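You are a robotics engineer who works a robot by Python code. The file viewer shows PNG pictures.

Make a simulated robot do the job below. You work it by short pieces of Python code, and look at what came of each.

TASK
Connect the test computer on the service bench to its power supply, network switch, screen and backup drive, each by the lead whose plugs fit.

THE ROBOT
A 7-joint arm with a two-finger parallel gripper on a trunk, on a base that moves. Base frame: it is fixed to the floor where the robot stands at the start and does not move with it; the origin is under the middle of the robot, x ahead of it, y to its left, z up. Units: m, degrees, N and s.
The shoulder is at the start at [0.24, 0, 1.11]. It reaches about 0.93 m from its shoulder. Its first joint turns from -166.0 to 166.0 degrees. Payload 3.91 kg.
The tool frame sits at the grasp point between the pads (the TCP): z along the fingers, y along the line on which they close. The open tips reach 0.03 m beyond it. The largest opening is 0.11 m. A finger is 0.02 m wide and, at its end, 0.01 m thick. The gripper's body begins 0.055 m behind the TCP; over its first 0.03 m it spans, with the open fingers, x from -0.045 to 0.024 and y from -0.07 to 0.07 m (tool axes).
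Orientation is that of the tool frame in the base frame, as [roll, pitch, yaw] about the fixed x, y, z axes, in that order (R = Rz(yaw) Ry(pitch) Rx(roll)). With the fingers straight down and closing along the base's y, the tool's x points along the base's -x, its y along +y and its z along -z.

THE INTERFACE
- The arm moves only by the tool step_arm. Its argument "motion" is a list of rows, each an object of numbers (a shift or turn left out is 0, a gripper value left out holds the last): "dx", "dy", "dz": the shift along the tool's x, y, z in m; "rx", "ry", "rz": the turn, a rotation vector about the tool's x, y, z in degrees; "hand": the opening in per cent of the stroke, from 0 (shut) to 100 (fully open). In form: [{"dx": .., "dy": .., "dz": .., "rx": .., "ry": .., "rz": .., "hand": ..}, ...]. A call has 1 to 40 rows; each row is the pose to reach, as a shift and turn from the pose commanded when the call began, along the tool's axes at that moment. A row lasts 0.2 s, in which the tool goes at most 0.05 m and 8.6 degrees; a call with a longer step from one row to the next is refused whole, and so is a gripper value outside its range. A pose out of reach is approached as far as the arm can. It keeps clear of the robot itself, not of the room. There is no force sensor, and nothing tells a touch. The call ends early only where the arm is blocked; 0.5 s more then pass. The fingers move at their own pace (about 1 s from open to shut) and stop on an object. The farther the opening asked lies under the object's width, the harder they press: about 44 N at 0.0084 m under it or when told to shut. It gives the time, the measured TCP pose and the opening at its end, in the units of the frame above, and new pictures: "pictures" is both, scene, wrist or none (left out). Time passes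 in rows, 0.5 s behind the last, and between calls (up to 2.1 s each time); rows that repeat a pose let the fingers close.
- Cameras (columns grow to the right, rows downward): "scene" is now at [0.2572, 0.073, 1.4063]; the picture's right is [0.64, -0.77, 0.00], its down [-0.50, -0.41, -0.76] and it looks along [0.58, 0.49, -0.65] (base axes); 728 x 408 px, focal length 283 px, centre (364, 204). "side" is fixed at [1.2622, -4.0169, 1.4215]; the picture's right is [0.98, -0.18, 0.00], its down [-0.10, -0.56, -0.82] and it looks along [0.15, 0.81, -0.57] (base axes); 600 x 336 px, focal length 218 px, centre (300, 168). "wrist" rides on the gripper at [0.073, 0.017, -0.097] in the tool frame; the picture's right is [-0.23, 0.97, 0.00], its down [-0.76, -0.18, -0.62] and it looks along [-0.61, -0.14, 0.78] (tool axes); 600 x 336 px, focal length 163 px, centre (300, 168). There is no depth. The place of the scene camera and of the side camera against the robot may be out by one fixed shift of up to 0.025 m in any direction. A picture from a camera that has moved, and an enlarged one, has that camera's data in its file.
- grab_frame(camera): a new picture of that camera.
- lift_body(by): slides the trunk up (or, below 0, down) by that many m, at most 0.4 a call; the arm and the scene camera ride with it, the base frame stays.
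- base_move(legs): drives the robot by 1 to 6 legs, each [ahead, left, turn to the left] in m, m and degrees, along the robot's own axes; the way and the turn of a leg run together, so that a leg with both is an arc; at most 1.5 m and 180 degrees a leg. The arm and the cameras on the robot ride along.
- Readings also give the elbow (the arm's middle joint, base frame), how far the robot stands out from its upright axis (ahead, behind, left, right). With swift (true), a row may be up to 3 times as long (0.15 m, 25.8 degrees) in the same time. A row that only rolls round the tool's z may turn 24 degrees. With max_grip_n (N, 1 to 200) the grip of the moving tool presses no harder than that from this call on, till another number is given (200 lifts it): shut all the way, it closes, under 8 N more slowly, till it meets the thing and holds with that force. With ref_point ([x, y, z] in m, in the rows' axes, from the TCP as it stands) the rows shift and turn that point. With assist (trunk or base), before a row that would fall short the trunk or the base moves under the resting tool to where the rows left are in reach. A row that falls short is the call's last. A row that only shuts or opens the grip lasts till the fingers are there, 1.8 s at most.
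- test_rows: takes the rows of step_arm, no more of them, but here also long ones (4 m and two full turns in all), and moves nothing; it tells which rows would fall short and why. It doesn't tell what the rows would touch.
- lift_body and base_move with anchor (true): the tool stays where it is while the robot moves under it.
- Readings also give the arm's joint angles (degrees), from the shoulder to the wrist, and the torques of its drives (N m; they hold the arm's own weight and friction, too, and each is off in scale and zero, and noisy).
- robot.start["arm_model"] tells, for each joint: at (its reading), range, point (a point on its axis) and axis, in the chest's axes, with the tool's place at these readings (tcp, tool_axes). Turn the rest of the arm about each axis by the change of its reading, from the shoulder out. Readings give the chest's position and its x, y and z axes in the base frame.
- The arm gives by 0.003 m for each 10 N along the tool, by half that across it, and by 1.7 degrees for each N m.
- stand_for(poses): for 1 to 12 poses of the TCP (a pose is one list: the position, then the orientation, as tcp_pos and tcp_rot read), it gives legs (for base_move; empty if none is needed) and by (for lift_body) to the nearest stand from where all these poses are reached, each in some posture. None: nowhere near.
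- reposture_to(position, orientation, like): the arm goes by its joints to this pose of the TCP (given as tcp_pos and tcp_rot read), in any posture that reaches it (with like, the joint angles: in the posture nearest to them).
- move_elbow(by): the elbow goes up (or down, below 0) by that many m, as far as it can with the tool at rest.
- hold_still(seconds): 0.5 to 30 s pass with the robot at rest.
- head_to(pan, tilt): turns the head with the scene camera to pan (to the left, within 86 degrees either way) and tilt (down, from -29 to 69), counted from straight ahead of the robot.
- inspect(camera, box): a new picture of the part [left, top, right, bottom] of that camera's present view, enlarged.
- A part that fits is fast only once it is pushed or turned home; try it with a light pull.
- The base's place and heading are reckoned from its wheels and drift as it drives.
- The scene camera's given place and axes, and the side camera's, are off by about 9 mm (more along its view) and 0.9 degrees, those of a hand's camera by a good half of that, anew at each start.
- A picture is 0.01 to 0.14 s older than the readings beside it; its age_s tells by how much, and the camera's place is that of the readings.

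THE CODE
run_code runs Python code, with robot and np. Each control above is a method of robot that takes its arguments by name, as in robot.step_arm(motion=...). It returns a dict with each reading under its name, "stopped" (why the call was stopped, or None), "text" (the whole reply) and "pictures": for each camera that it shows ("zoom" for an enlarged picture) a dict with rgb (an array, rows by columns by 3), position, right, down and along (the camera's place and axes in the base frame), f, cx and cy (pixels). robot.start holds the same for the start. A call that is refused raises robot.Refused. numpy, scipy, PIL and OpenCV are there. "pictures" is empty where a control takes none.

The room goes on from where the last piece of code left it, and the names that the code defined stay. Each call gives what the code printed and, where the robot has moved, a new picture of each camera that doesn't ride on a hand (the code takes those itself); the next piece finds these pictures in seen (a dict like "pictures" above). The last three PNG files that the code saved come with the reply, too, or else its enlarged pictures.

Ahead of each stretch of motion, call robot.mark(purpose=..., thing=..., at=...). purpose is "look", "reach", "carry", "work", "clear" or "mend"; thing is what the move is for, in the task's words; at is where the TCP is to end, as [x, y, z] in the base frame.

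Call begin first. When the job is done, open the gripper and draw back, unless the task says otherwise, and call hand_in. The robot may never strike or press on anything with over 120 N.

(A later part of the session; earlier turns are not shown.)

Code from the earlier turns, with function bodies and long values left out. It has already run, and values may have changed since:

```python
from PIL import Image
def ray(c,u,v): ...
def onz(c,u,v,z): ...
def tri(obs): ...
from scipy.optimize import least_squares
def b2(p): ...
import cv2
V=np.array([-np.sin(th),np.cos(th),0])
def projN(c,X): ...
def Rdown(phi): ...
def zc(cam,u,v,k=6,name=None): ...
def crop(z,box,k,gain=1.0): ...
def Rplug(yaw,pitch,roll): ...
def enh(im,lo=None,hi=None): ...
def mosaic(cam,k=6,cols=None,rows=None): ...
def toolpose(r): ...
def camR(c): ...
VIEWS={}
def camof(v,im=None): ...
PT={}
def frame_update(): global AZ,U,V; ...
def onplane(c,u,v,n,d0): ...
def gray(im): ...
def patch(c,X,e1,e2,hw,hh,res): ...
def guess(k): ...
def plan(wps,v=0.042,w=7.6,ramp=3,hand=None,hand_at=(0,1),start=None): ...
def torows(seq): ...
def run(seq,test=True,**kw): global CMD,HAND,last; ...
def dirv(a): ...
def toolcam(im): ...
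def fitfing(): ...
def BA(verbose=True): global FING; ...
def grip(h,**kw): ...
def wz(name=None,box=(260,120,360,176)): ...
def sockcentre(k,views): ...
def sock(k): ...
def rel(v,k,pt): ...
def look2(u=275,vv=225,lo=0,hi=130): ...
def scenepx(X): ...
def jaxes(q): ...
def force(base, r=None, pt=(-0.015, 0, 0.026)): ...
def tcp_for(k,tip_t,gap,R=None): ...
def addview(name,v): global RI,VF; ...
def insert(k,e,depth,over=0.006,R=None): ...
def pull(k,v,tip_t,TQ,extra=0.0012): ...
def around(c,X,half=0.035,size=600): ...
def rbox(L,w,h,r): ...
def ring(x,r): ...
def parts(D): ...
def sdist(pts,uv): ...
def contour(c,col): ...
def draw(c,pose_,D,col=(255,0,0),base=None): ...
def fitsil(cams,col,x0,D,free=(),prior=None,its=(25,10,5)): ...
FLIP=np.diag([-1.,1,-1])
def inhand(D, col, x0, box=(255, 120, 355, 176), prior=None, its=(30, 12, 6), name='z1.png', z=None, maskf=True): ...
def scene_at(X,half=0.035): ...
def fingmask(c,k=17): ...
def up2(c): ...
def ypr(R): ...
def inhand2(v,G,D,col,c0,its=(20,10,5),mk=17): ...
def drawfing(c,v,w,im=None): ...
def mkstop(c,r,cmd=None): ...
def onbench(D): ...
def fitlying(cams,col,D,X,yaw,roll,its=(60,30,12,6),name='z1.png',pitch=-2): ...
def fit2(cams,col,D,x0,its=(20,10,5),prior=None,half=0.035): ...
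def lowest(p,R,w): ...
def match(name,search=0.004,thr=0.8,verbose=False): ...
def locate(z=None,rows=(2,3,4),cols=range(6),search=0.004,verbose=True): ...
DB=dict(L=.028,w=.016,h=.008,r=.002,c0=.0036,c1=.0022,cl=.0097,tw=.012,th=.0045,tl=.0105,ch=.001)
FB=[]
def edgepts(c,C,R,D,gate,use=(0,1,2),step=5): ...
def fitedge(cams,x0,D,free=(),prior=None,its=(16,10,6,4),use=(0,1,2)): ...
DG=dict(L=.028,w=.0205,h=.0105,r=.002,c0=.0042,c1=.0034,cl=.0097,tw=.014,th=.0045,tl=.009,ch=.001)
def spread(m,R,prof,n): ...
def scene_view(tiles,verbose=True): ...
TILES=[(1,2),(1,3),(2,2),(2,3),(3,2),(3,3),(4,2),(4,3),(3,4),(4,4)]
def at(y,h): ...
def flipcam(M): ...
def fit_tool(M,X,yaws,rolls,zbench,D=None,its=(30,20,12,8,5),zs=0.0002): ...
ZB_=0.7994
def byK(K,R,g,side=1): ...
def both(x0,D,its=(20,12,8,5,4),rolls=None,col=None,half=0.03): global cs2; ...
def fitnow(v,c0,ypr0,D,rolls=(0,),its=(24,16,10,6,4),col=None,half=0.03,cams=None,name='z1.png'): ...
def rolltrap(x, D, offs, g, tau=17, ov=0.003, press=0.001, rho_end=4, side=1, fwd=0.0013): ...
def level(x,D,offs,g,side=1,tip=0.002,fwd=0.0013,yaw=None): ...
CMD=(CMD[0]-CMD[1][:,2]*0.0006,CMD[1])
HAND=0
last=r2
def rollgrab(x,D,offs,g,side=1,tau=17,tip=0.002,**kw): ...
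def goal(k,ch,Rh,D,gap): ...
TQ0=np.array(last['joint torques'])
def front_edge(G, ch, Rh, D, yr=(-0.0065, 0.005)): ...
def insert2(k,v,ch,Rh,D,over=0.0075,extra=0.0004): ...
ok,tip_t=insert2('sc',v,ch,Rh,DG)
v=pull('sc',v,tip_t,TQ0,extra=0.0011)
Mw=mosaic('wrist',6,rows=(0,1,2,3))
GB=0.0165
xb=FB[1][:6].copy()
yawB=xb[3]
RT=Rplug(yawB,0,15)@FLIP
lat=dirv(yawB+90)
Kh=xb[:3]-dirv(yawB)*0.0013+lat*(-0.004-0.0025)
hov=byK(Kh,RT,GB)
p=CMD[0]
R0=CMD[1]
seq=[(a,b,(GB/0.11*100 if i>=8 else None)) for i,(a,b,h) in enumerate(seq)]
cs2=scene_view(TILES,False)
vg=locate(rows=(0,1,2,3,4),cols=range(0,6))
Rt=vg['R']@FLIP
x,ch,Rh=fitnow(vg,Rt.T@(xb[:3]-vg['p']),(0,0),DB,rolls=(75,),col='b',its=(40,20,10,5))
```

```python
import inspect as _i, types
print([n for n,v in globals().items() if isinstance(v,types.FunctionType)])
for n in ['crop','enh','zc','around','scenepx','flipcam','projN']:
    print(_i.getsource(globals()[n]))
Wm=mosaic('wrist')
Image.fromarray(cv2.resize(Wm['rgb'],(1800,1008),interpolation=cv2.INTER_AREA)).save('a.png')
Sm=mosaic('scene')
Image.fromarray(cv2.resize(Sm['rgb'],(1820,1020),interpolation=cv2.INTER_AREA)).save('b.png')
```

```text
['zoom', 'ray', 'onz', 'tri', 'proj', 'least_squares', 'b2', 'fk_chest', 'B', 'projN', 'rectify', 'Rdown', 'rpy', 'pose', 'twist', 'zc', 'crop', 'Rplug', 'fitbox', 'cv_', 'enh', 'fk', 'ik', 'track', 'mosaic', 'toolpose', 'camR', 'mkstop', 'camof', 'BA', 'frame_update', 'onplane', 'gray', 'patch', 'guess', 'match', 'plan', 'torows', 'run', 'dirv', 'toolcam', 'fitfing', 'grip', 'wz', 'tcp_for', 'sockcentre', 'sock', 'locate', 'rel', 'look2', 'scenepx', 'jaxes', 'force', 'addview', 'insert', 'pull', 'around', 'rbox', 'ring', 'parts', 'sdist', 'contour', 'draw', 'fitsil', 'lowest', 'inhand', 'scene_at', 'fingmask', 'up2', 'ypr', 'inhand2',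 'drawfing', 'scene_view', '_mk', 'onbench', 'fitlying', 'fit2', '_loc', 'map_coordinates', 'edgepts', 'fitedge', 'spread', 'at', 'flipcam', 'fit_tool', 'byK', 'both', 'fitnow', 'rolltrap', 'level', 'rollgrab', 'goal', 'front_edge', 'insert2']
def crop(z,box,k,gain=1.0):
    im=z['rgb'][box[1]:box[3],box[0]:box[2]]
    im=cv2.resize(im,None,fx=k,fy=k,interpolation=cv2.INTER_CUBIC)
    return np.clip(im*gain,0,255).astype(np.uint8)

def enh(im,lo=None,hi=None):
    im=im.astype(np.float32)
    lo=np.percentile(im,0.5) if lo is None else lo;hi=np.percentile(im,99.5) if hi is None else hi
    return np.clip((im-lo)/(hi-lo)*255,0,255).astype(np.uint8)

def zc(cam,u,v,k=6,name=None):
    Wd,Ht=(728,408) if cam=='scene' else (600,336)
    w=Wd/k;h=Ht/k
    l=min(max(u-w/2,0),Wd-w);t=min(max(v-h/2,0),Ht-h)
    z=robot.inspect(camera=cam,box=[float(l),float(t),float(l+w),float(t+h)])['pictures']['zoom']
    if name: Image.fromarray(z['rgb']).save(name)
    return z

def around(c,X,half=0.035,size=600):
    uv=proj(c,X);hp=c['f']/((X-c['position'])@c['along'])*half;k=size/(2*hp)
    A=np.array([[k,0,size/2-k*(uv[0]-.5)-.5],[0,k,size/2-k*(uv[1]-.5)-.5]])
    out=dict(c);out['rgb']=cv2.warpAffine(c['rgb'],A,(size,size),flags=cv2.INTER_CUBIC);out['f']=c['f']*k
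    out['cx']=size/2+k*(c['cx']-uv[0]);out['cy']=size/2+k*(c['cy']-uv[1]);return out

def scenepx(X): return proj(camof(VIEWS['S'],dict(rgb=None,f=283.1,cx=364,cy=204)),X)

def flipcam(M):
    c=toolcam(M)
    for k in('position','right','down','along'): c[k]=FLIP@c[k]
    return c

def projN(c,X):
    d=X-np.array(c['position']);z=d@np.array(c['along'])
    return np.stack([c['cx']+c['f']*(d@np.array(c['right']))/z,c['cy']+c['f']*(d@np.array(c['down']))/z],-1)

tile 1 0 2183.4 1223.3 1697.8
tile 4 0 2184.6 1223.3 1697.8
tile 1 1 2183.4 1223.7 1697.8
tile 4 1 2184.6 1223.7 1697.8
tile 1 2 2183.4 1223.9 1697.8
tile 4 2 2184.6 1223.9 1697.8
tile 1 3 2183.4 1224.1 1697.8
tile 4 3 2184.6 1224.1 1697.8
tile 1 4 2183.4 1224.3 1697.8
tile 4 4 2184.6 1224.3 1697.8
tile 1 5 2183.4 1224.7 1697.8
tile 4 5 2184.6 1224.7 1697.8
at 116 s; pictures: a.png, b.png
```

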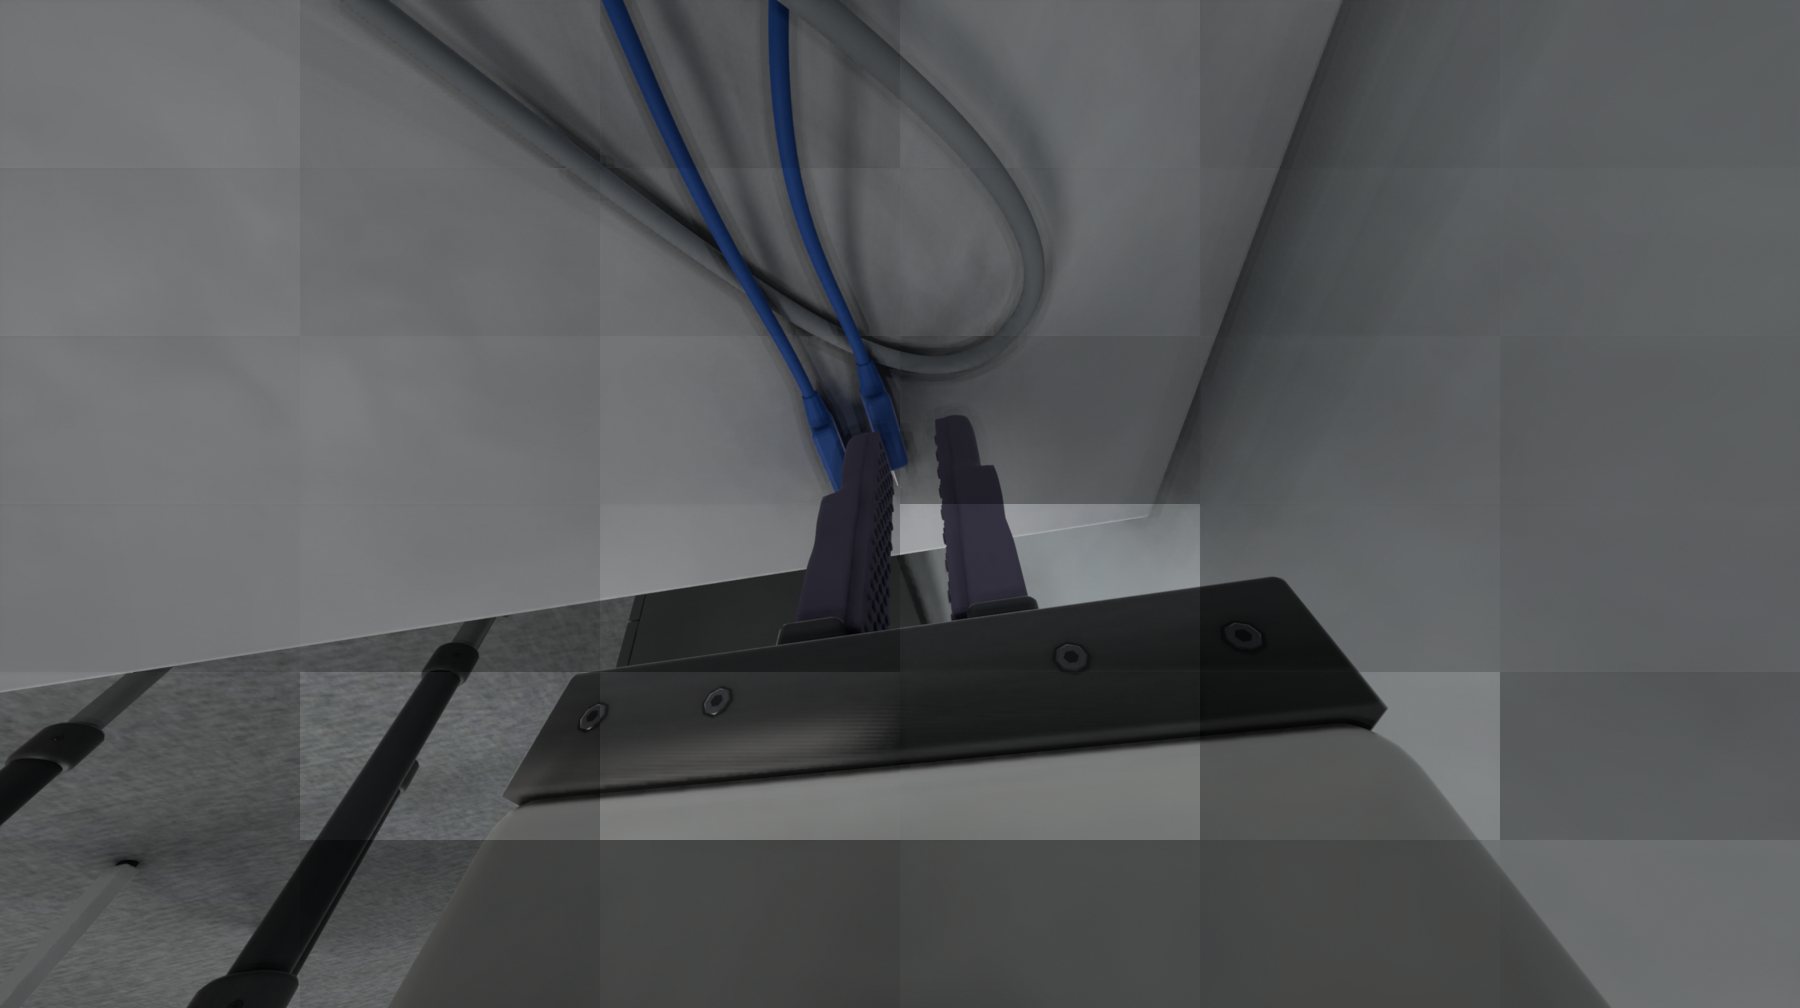

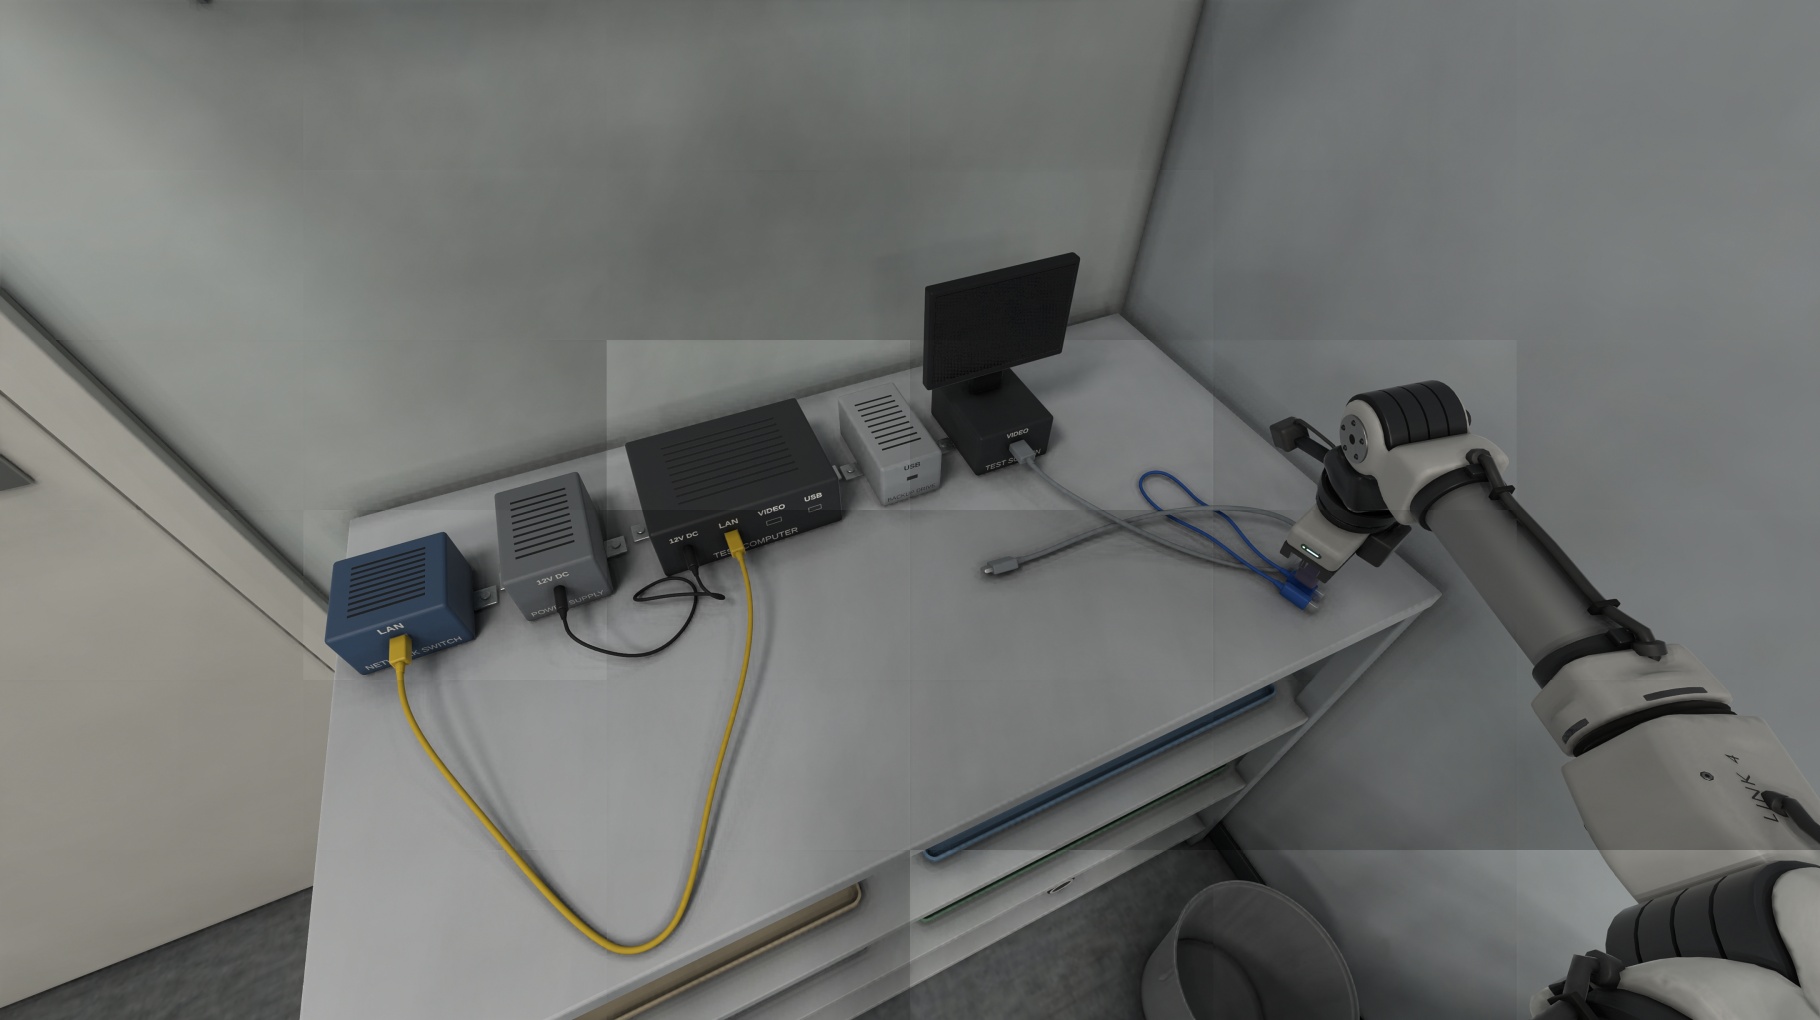

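```python
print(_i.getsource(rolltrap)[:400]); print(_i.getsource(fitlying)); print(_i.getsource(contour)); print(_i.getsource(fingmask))
print(vg['p'],CMD[0],vg['p']-CMD[0])
C0=np.array([1.46,0.345,0.807])
a=around(cs2,C0,0.05,900);b=around(camof(vg),C0,0.05,900)
Image.fromarray(np.hstack([enh(a['rgb']),enh(b['rgb'])])).save('a.png')
```

```text
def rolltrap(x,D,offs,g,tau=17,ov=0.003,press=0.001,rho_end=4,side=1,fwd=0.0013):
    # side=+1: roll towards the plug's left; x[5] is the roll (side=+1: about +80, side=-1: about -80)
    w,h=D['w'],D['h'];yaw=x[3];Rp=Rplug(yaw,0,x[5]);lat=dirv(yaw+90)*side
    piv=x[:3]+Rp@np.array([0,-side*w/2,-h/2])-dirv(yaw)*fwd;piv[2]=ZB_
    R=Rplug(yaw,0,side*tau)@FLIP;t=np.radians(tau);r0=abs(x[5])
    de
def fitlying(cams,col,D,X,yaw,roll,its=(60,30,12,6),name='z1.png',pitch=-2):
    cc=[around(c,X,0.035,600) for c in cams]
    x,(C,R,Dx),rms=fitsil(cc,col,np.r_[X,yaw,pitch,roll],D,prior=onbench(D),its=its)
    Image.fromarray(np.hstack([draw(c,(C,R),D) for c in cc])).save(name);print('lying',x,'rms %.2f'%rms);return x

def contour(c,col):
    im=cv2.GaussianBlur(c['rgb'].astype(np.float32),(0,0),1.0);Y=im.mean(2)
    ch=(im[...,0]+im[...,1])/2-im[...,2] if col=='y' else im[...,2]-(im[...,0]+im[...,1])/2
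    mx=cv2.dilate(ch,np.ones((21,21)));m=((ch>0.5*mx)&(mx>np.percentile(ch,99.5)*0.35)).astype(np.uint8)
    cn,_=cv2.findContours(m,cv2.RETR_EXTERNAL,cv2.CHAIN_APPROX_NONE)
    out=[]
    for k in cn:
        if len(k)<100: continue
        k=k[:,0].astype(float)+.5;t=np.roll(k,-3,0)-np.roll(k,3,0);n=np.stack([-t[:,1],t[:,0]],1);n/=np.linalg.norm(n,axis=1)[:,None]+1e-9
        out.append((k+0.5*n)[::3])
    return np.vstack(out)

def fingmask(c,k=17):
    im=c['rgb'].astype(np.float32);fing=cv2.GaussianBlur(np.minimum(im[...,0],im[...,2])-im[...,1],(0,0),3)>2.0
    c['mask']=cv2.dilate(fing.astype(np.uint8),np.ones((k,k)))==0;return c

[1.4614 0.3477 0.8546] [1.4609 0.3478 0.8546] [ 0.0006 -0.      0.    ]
at 116 s; pictures: a.png
```

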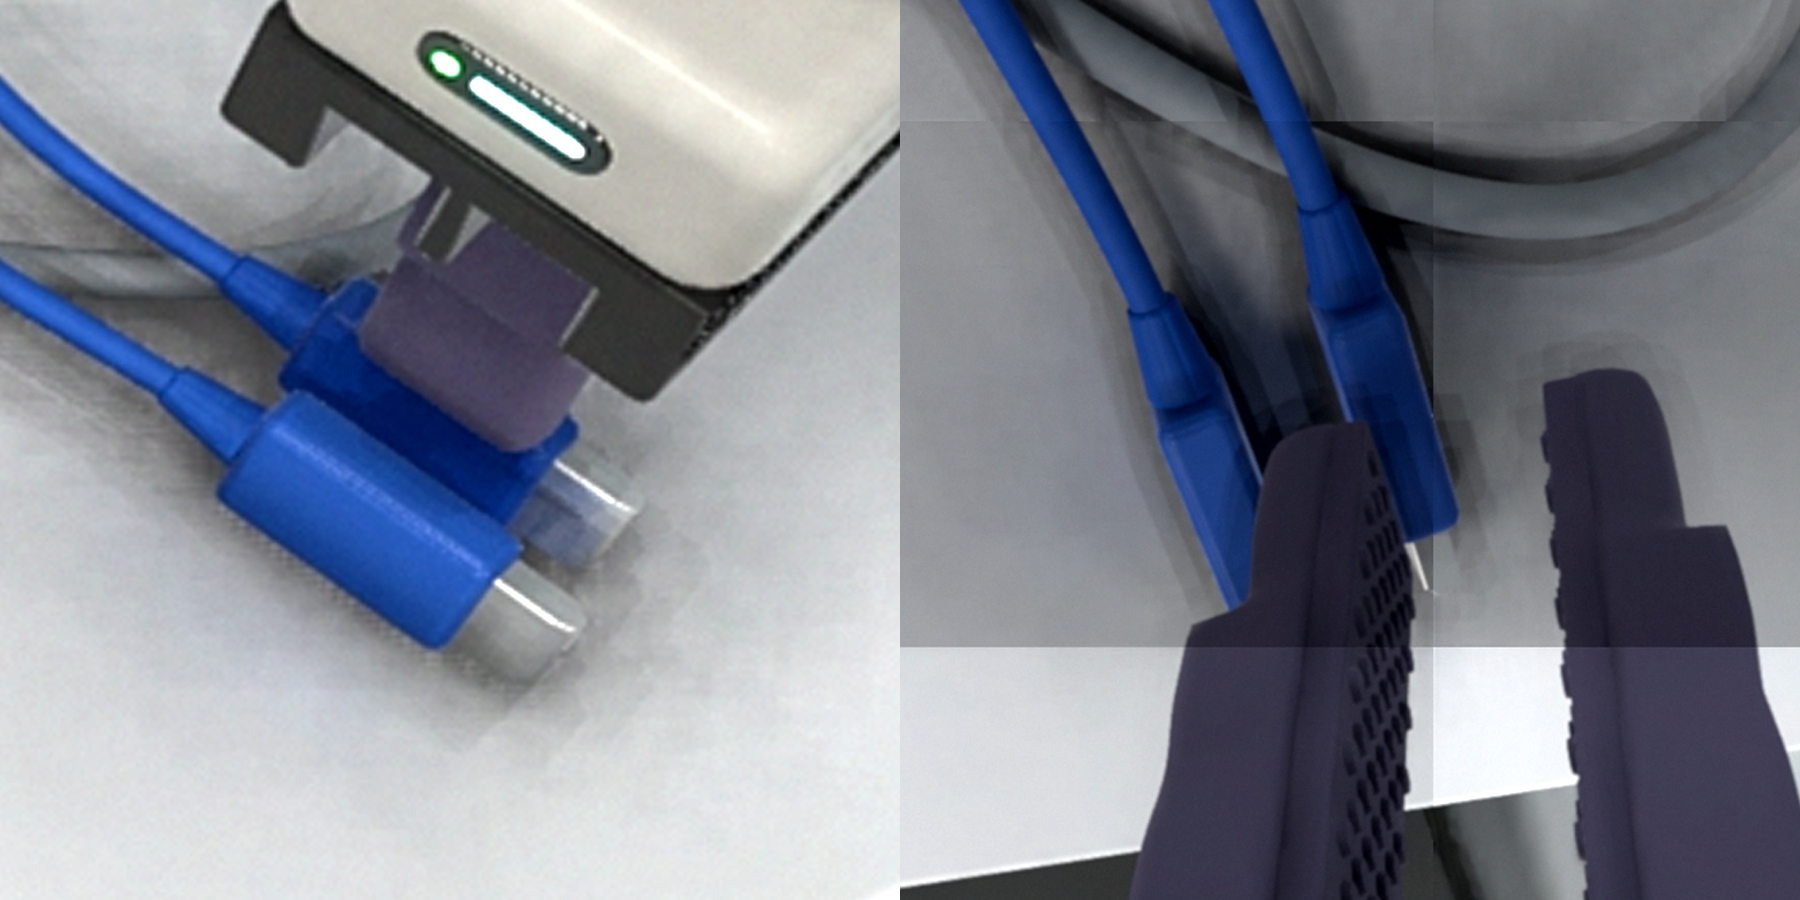

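```python
E2,e=tri([(a,232,272),(b,422,205)]);print(E2,e)
E1,e=tri([(a,175,385),(b,252,303)]);print(E1,e)
a=fingmask(a,15);b=fingmask(b,15)
def fitpair(cams,xs,D,its=(40,20,10,6,4),col='b',prior=True):
    x=np.concatenate(xs);n=len(xs);cn=[contour(c,col) for c in cams]
    def hulls(c,x): 
        out=[]
        for i in range(n):
            C=x[6*i:6*i+3];R=Rplug(*x[6*i+3:6*i+6]);out.append([projN(c,C+P@R.T) for P in parts(D)]+[projN(c,C+np.vstack([ring(-D['L']/2-D['cl']+0.001,0.004),ring(-D['L']/2-D['cl']-0.03,0.008)])@R.T)])
        return out
    def dist(pts,H): return np.min([np.minimum(sdist(pts,h[0]),sdist(pts,h[1])) for h in H],0)
    for gate in its:
        sel=[]
        for c,pts in zip(cams,cn):
            H=hulls(c,x);ok=np.abs(dist(pts,H))<gate
            for i,h in enumerate(H):
                ok&=sdist(pts,h[3])>0
                C=x[6*i:6*i+3];R=Rplug(*x[6*i+3:6*i+6])
                if (c['position']-C-R[:,0]*D['L']/2)@R[:,0]>-0.05: ok&=sdist(pts,h[2])>4
            ok&=c['mask'][np.clip(pts[:,1].astype(int),0,c['mask'].shape[0]-1),np.clip(pts[:,0].astype(int),0,c['mask'].shape[1]-1)]
            sel.append(pts[ok])
        def res(x):
            out=[dist(p,hulls(c,x)) for c,p in zip(cams,sel)]
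            if prior:
                for i in range(n):
                    bb=parts(D)[0]@Rplug(*x[6*i+3:6*i+6]).T;out.append([(x[6*i+2]+bb[:,2].min()-(ZB_+0.0002))/0.0002])
            return np.concatenate(out)
        s=least_squares(res,x,x_scale=np.tile(np.r_[[1e-3]*3,[2]*3],n),loss='soft_l1');x=s.x
    ims=[]
    for c,p in zip(cams,sel):
        im=None
        for i in range(n): im=draw(c,(x[6*i:6*i+3],Rplug(*x[6*i+3:6*i+6])),D,base=im)
        for q in p: cv2.circle(im,(int(q[0]),int(q[1])),1,(0,255,0),-1)
        ims.append(im)
    Image.fromarray(np.hstack(ims)).save('z1.png');print('rms',np.sqrt((s.fun**2).mean()))
    return x.reshape(n,6)
xs=[np.r_[E+Rplug(-67,5,0)[:,0]*0.0237,-67,5,85] for E in (E2,E1)]
XB=fitpair([a,b],xs,DB);print(XB)
d=XB[0,:3]-XB[1,:3];print('lat',d@dirv(XB[0,3]+90),'along',d@dirv(XB[0,3]))
```

```text
[1.4533 0.3728 0.8069] [0.0009617880246236623, 0.0009617880246238645]
[1.4372 0.3613 0.8065] [0.0006441576216012788, 0.0006441576216009929]
rms 1.2588994536794862
[[  1.4627   0.3518   0.8056 -67.1077  -0.      87.7737]
 [  1.4461   0.3401   0.8057 -67.4172   0.078   91.9889]]
lat 0.0198490492912732 along -0.004305510333138708
at 116 s; pictures: z1.png
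```

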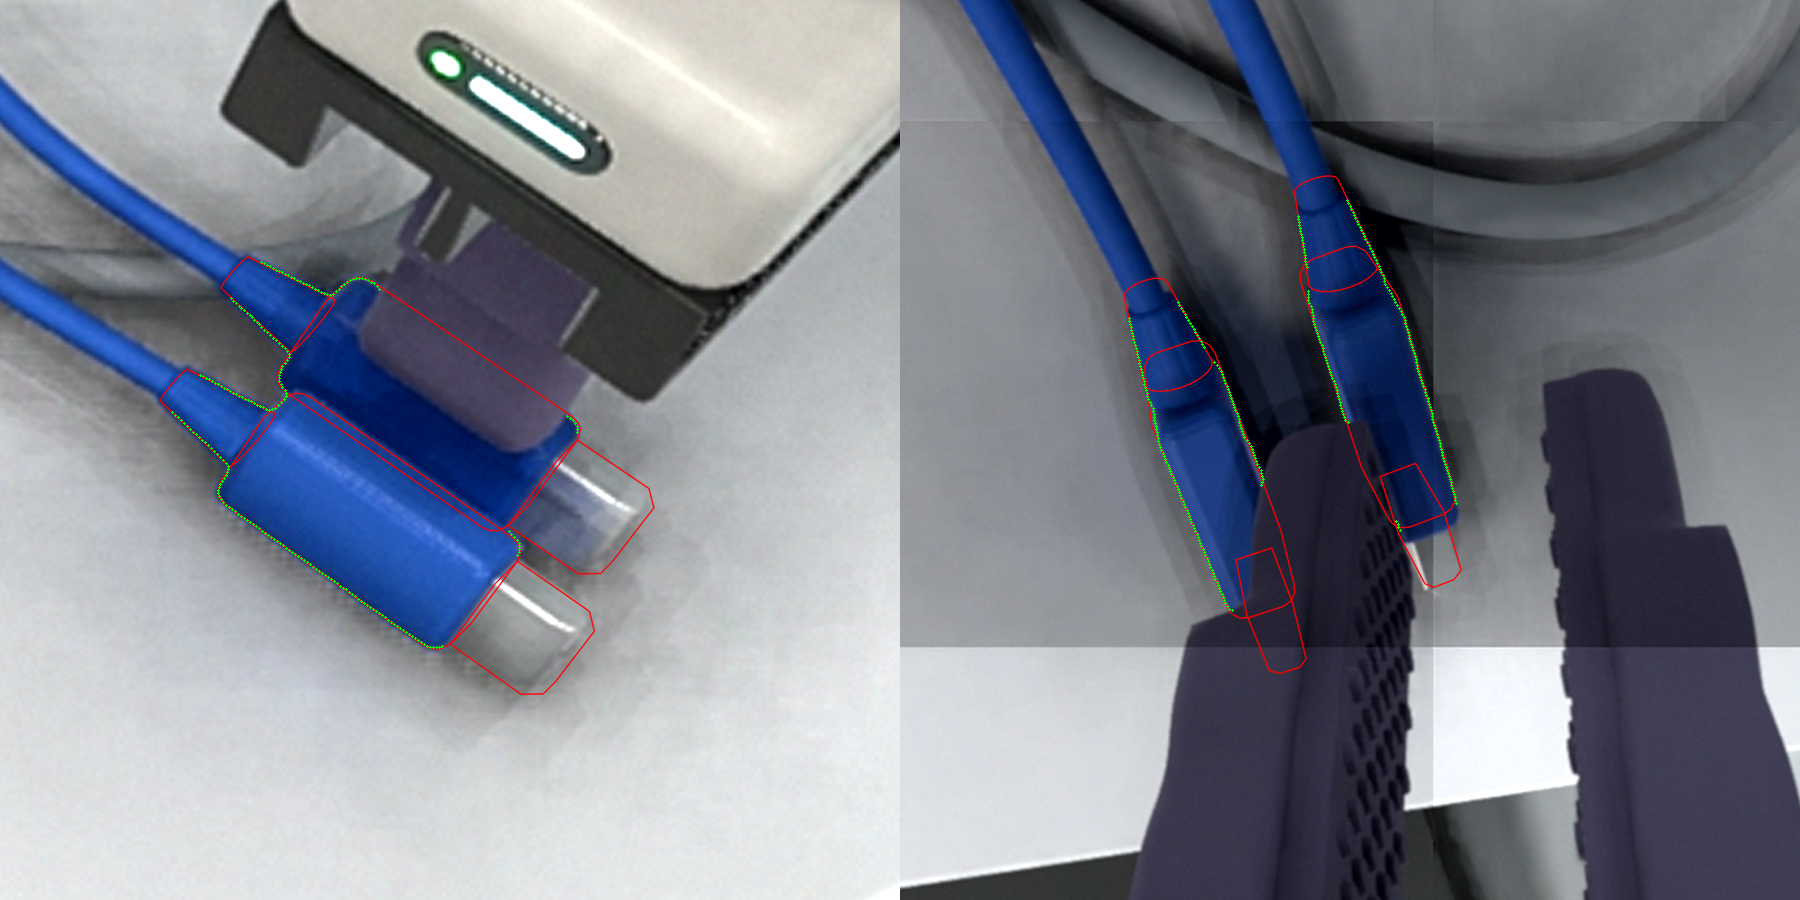

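```python
print(TILES, list(PT.keys()))
print(vg['obs'].keys())
cs2=scene_view(TILES)
```

```text
[(1, 2), (1, 3), (2, 2), (2, 3), (3, 2), (3, 3), (4, 2), (4, 3), (3, 4), (4, 4)] ['ps', 'pc12', 'pcLAN', 'pcVID', 'pcUSB', 'dr', 'sc', 'pcFL', 'pcFR', 'pcBL', 'pcBR', 'drFL', 'drFR', 'drBL', 'drBR', 'swT1', 'swT2', 'psL', 'psT1', 'psT2', 'pc12L', 'pcLANL', 'pcVIDL', 'pcUSBL', 'pcT1', 'pcT2', 'pcT3', 'drL', 'drT1', 'drT2', 'scL', 'scT1', 'scT2', 'sw', 'swFL', 'swFR', 'swBL', 'swBR', 'swL', 'swT0', 'swT3', 'psT0', 'psT3', 'psT4', 'drT0', 'drT3', 'scT0', 'scT3', 'scT4', 'pcT0', 'pcT4', 'pcT5', 'pcT6']
dict_keys([])
scene n 40 [-0.45 -0.01 11.02] [ 0.011  0.023 -0.005] rms 0.07
at 116 s; pictures: 1183_zoom.png, 1184_zoom.png, 1185_zoom.png
```

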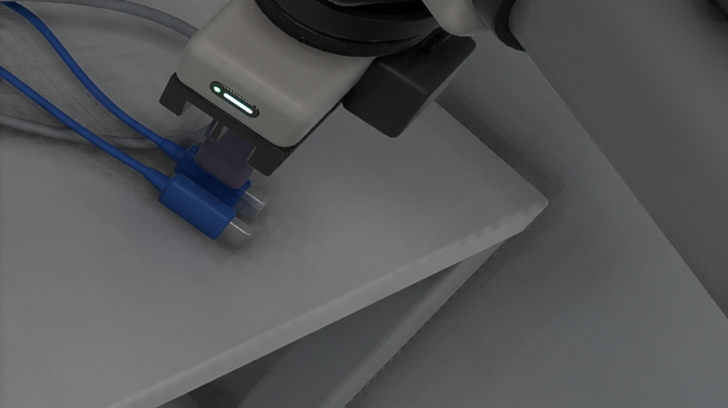

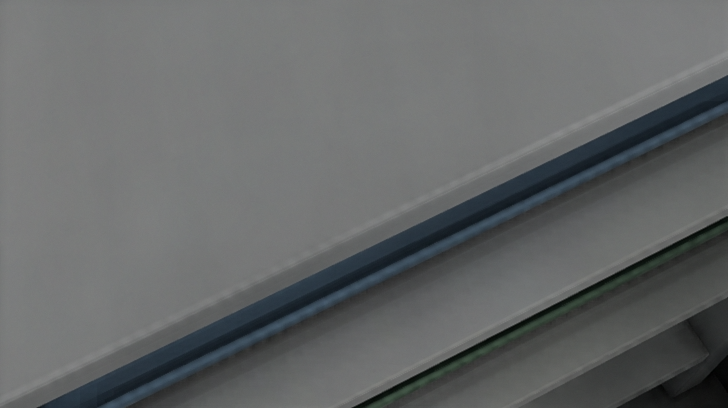

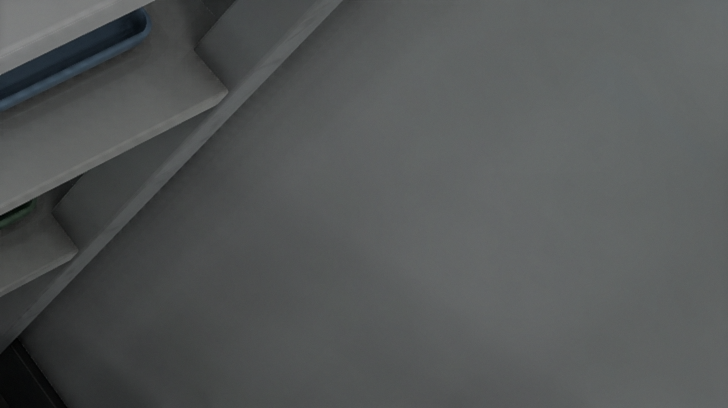

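```python
Cf=vg['p']+vg['R'][:,2]*0.028
a=around(cs2,Cf,0.03,900);b=around(camof(vg),Cf,0.03,900)
Image.fromarray(np.hstack([drawfing(a,vg,0.0161),drawfing(b,vg,0.0161)])).save('a.png')
print(vg['raw'],ypr(vg['R']@FLIP),ypr(CMD[1]@FLIP),last['tcp_rot'])
for nm,c in (('scene',cs2),('wrist',camof(vg))):
    cc=fingmask(around(c,np.array([1.455,0.346,0.807]),0.05,900),15)
    print(nm,fitpair([cc],list(XB+[0,0,0.002,0,0,0]),DB,its=(20,10,6,4)))
```

```text
[array([1.4624, 0.3478, 0.8545]), array([1.461 , 0.3477, 0.8548]), array([1.4609, 0.3478, 0.8546])] [-67.8172   0.1159  14.775 ] [-67.8763   0.      15.    ] [165.3, -0.1, 112.2]
rms 0.8025624534019712
scene [[  1.4608   0.3507   0.8078 -68.0866  -0.7232  90.4428]
 [  1.4445   0.3392   0.8077 -67.8321  -0.5384  90.5151]]
rms 0.9594858991132911
wrist [[  1.4625   0.3517   0.8088 -67.5947  -4.7749  88.6759]
 [  1.4462   0.3406   0.8097 -66.8045  -8.5857  91.1185]]
at 116 s; pictures: a.png, z1.png
```

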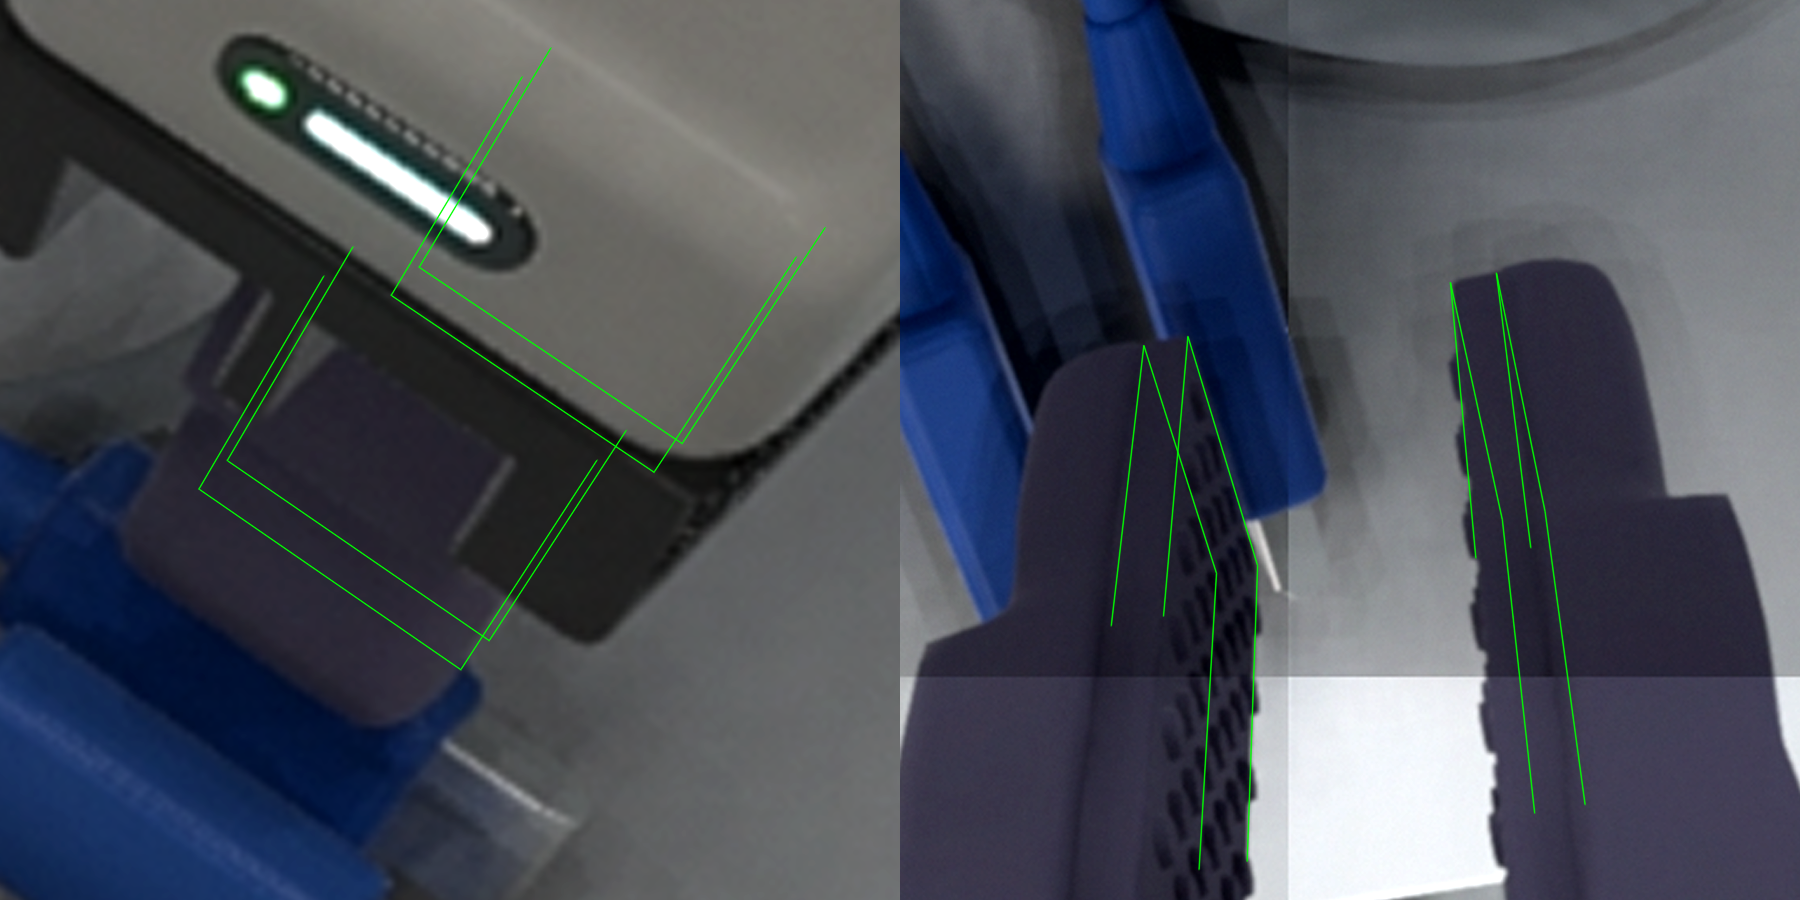

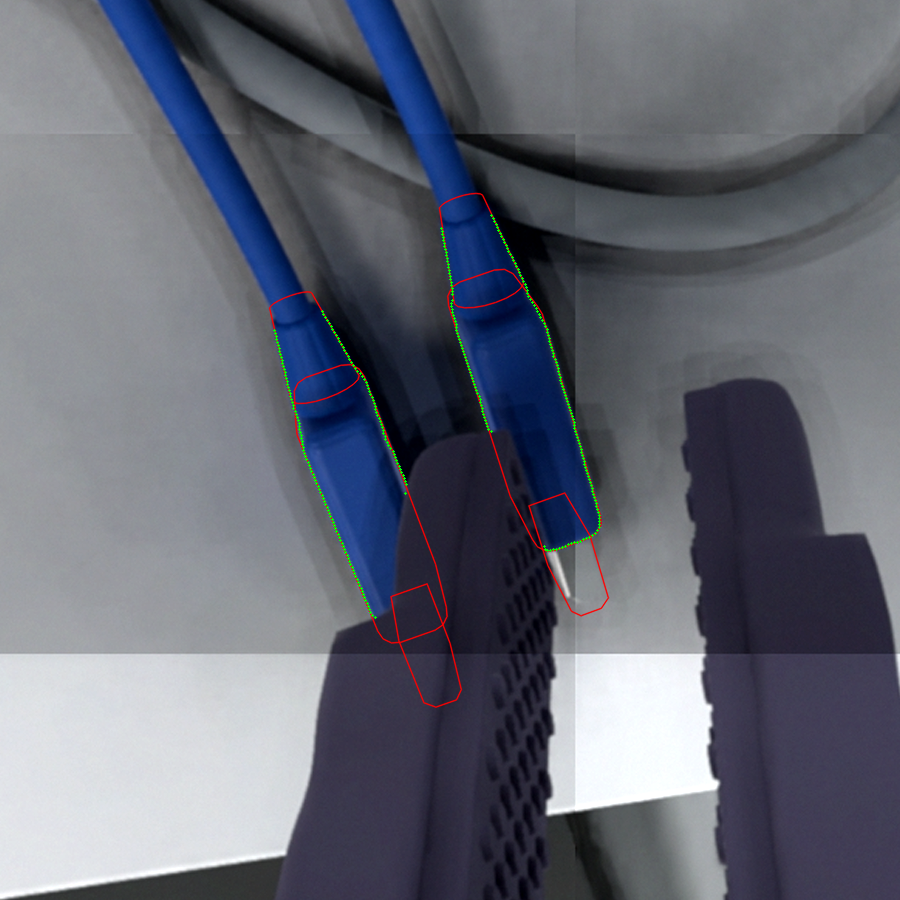

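```python
def fitjoint(v,xs,D,cs,its=(20,10,6,4),col='b',half=0.05,prior=True,sig=0.002):
    C0=np.mean([x[:3] for x in xs],0)
    cams=[fingmask(around(c,C0,half,900),15) for c in (cs,camof(v))];p0=cams[1]['position'].copy()
    n=len(xs);x=np.r_[np.concatenate(xs),0,0,0];cn=[contour(c,col) for c in cams]
    def hulls(c,x): 
        cams[1]['position']=p0+x[-3:];out=[]
        for i in range(n):
            C=x[6*i:6*i+3];R=Rplug(*x[6*i+3:6*i+6]);out.append([projN(c,C+P@R.T) for P in parts(D)]+[projN(c,C+np.vstack([ring(-D['L']/2-D['cl']+0.001,0.004),ring(-D['L']/2-D['cl']-0.03,0.008)])@R.T)])
        return out
    def dist(pts,H): return np.min([np.minimum(sdist(pts,h[0]),sdist(pts,h[1])) for h in H],0)
    for gate in its:
        sel=[]
        for c,pts in zip(cams,cn):
            H=hulls(c,x);ok=np.abs(dist(pts,H))<gate
            for i,h in enumerate(H):
                ok&=sdist(pts,h[3])>0
                C=x[6*i:6*i+3];R=Rplug(*x[6*i+3:6*i+6])
                if (c['position']-C-R[:,0]*D['L']/2)@R[:,0]>-0.02: ok&=sdist(pts,h[2])>4
            ok&=c['mask'][np.clip(pts[:,1].astype(int),0,899),np.clip(pts[:,0].astype(int),0,899)]
            sel.append(pts[ok])
        def res(x):
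            out=[dist(p,hulls(c,x)) for c,p in zip(cams,sel)]+[x[-3:]/sig*3]
            if prior:
                for i in range(n):
                    bb=parts(D)[0]@Rplug(*x[6*i+3:6*i+6]).T;out.append(np.repeat((x[6*i+2]+bb[:,2].min()-(ZB_+0.0001))/0.0001,10))
            return np.concatenate(out)
        s=least_squares(res,x,x_scale=np.r_[np.tile(np.r_[[1e-3]*3,[2]*3],n),[1e-3]*3],loss='soft_l1');x=s.x
    hulls(cams[1],x);ims=[]
    for c,p in zip(cams,sel):
        im=None
        for i in range(n): im=draw(c,(x[6*i:6*i+3],Rplug(*x[6*i+3:6*i+6])),D,base=im)
        for q in p: cv2.circle(im,(int(q[0]),int(q[1])),1,(0,255,0),-1)
        ims.append(im)
    Image.fromarray(np.hstack(ims)).save('z1.png');print('rms',np.sqrt((s.fun**2).mean()),'dp mm',x[-3:]*1e3)
    return x[:-3].reshape(n,6),x[-3:]
XB,dpw=fitjoint(vg,[np.array([1.4608,0.3507,0.8076,-68,0,90]),np.array([1.4445,0.3392,0.8076,-68,0,90])],DB,cs2);print(XB)
d=XB[0,:3]-XB[1,:3];print('lat',d@dirv(XB[0,3]+90),'along',d@dirv(XB[0,3]))
offs=vg['p']+dpw-CMD[0];print(offs)
```

```text
rms 0.9262253150977967 dp mm [-1.3471 -1.8253 -2.6083]
[[  1.4607   0.3507   0.8077 -67.145    0.7561  89.1968]
 [  1.4447   0.3393   0.8075 -67.367   -0.      90.8423]]
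lat 0.01924587493416363 along -0.00430807149761881
[-0.0008 -0.0018 -0.0026]
at 116 s; pictures: z1.png
```

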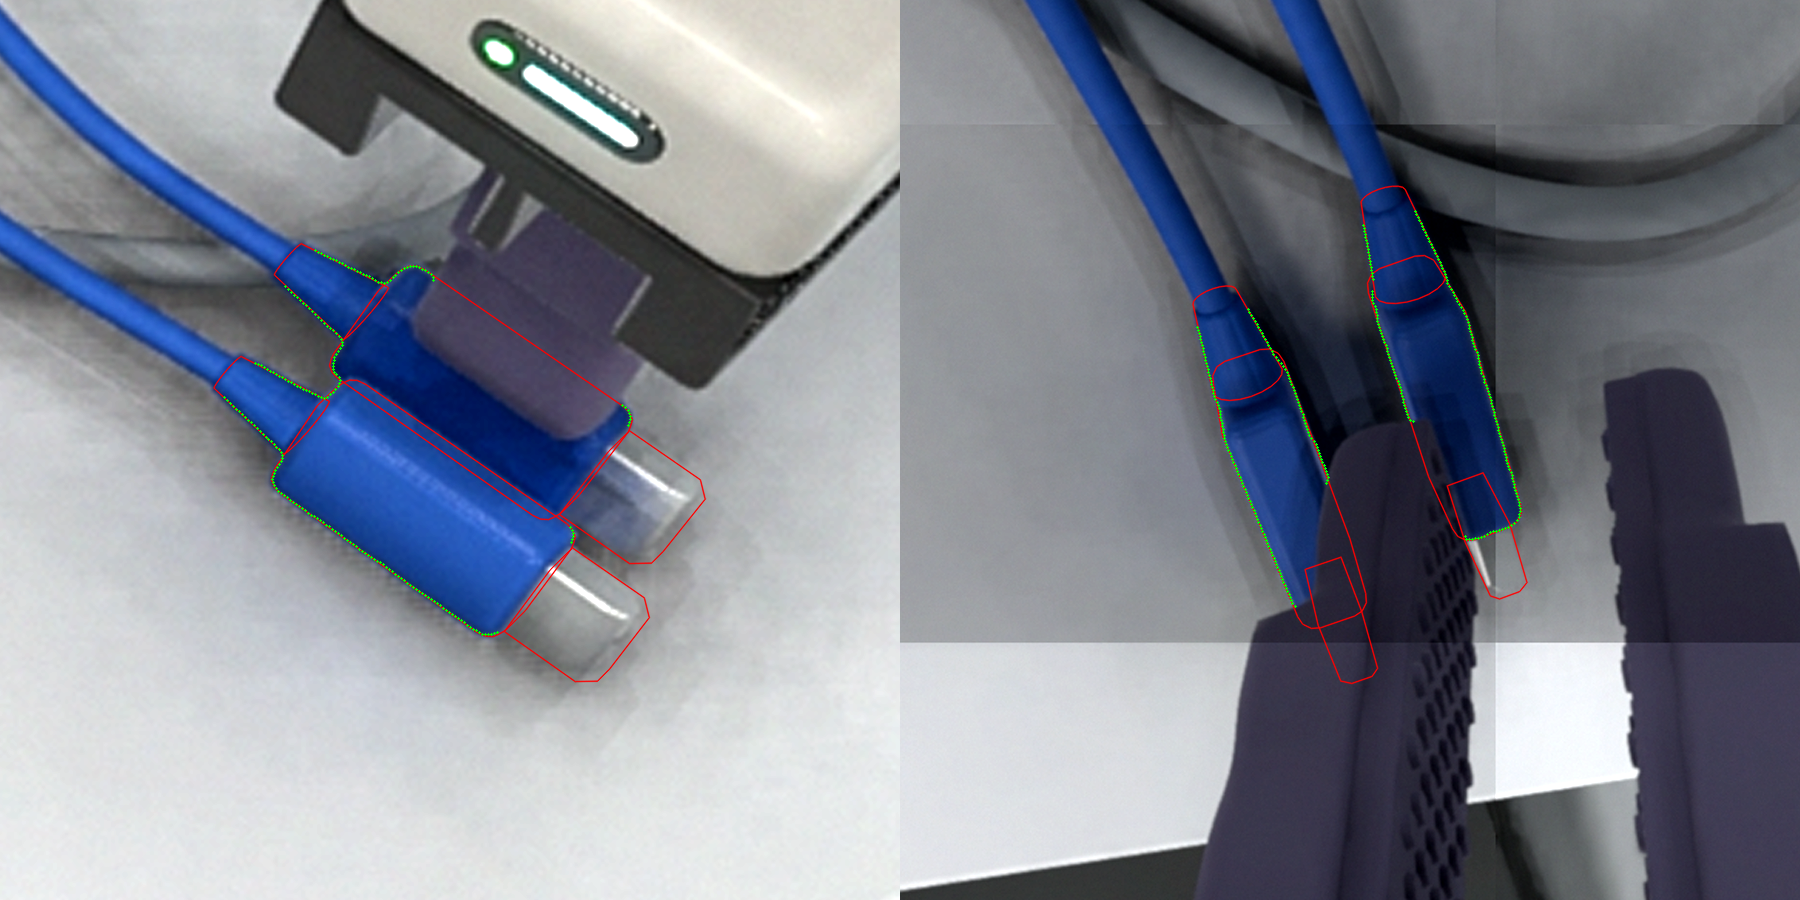

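```python
xb=XB[1].copy();xb[5]-=180;yaw=xb[3];latL=dirv(yaw+90);al=dirv(yaw)
offs=np.array([-0.0012,-0.0010,-0.0008]);g=0.0168
Rb=Rplug(yaw,0,-15)@FLIP
def Kpos(s,z,xb=None,side=-1):
    k=xb[:3]+dirv(xb[3]+90)*side*s-dirv(xb[3])*0.0013;k[2]=ZB_+z;return k
pH=byK(Kpos(0.0114,0.028,xb),Rb,g,-1)-offs
seq=plan([(pH,Rb)],v=0.02,w=5,ramp=2)
print(len(seq),[round(float(lowest(p+offs,R,0.022)-ZB_),4) for p,R,h in seq])
seq[0]=(seq[0][0],seq[0][1],0.0171/0.11*100)
print(HAND,robot.test_rows(motion=torows(seq))['text'])
```

```text
8 [0.0202, 0.0214, 0.0228, 0.0244, 0.023, 0.0218, 0.0208, 0.0204]
15.0 every row is in reach
at 116 s; pictures: scene, side
```

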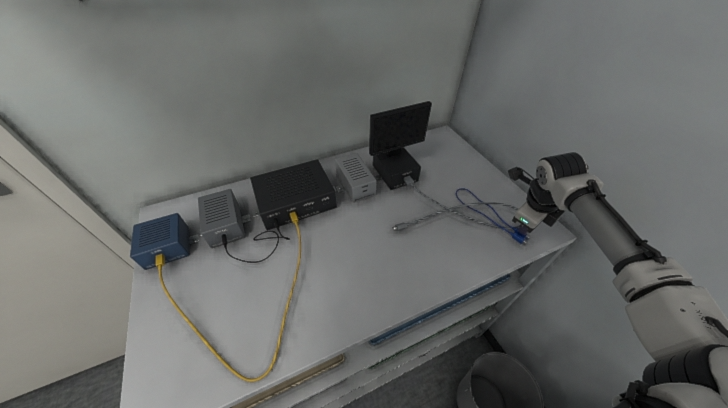

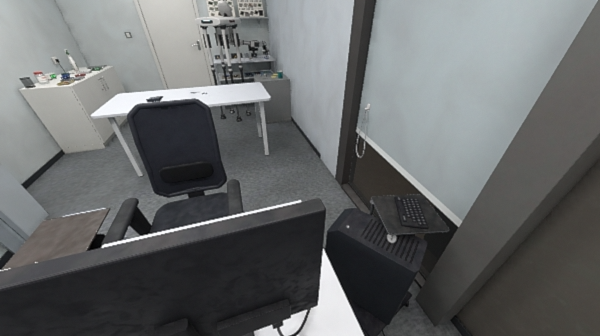

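```python
print(robot.start['arm_model'])
print(last['joint angles'],last['elbow'])
c=camof(VIEWS['S'],dict(rgb=None,f=283.1,cx=364,cy=204));c['position']=cs2['position']
for uv in [(1441/2.5,596/2.5),(1119/2.5,314/2.5)]: print(onz(c,uv[0],uv[1],ZB_))
for d in (0.1,0.2,0.25,0.3,0.35): print(d,pH-Rb[:,2]*d, CMD[0]-CMD[1][:,2]*d)
```

```text
{'at': [69.19, 102.89, -60.06, 106.23, -67.49, 113.85, -134.69], 'range': [[-164.0, 164.0], [-66.0, 124.0], [-147.0, 147.0], [2.0, 147.0], [-164.0, 164.0], [-115.0, 115.0], [-172.0, 172.0]], 'point': [[0.1, 0.0, 0.1], [0.1, 0.0, 0.0], [0.1374, -0.0984, 0.0241], [0.2519, -0.3135, 0.0975], [0.3453, -0.2654, 0.1564], [0.5026, -0.1062, 0.2555], [0.5027, -0.1062, 0.1855]], 'axis': [[0.0, 0.0, -1.0], [-0.9348, -0.3553, 0.0], [0.3463, -0.9112, 0.223], [-0.5352, 0.0033, 0.8447], [0.6429, 0.6502, 0.4048], [-0.7111, 0.7031, 0.0], [0.0004, 0.0003, -1.0]], 'slides': [False, False, False, False, False, False, False], 'tcp': [0.5027, -0.1062, 0.0505], 'tool_axes': [[-1.0, -0.0003, -0.0004], [-0.0003, 1.0, 0.0003], [0.0004, 0.0003, -1.0]]}
[67.2, 81.2, -90.2, 83.1, 69.1, -80.2, 145.8] [1.2993, -0.0136, 1.063]
[1.5977 0.3    0.7994]
[1.5258 0.8698 0.7994]
0.1 [1.4735 0.3532 0.952 ] [1.4369 0.338  0.9512]
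0.2 [1.4974 0.3631 1.0486] [1.4129 0.3283 1.0478]
0.25 [1.5093 0.3681 1.0969] [1.4009 0.3234 1.0961]
0.3 [1.5213 0.3731 1.1452] [1.3889 0.3185 1.1444]
0.35 [1.5332 0.3781 1.1935] [1.3769 0.3136 1.1927]
at 116 s; pictures: none, as the robot has not moved
```

```python
z=zc('scene',495,340);Image.fromarray(enh(crop(z,[0,0,728,408],2))).save('a.png')
z2=zc('scene',565,185,k=5);Image.fromarray(enh(crop(z2,[0,0,728,408],2))).save('b.png')
print(z['cx'],z['cy'],z['f'])
for uv in [(1205,0),(1125,305)]:
    p,d=ray(c,uv[0]/2.5,uv[1]/2.5);print(np.degrees(np.arctan2(d[1],d[0])),p)
```

```text
-421.6 -611.6 1697.8
54.105493149588916 [0.9393 0.0513 1.4045]
54.0762057576082 [0.9393 0.0513 1.4045]
at 116 s; pictures: a.png, b.png
```

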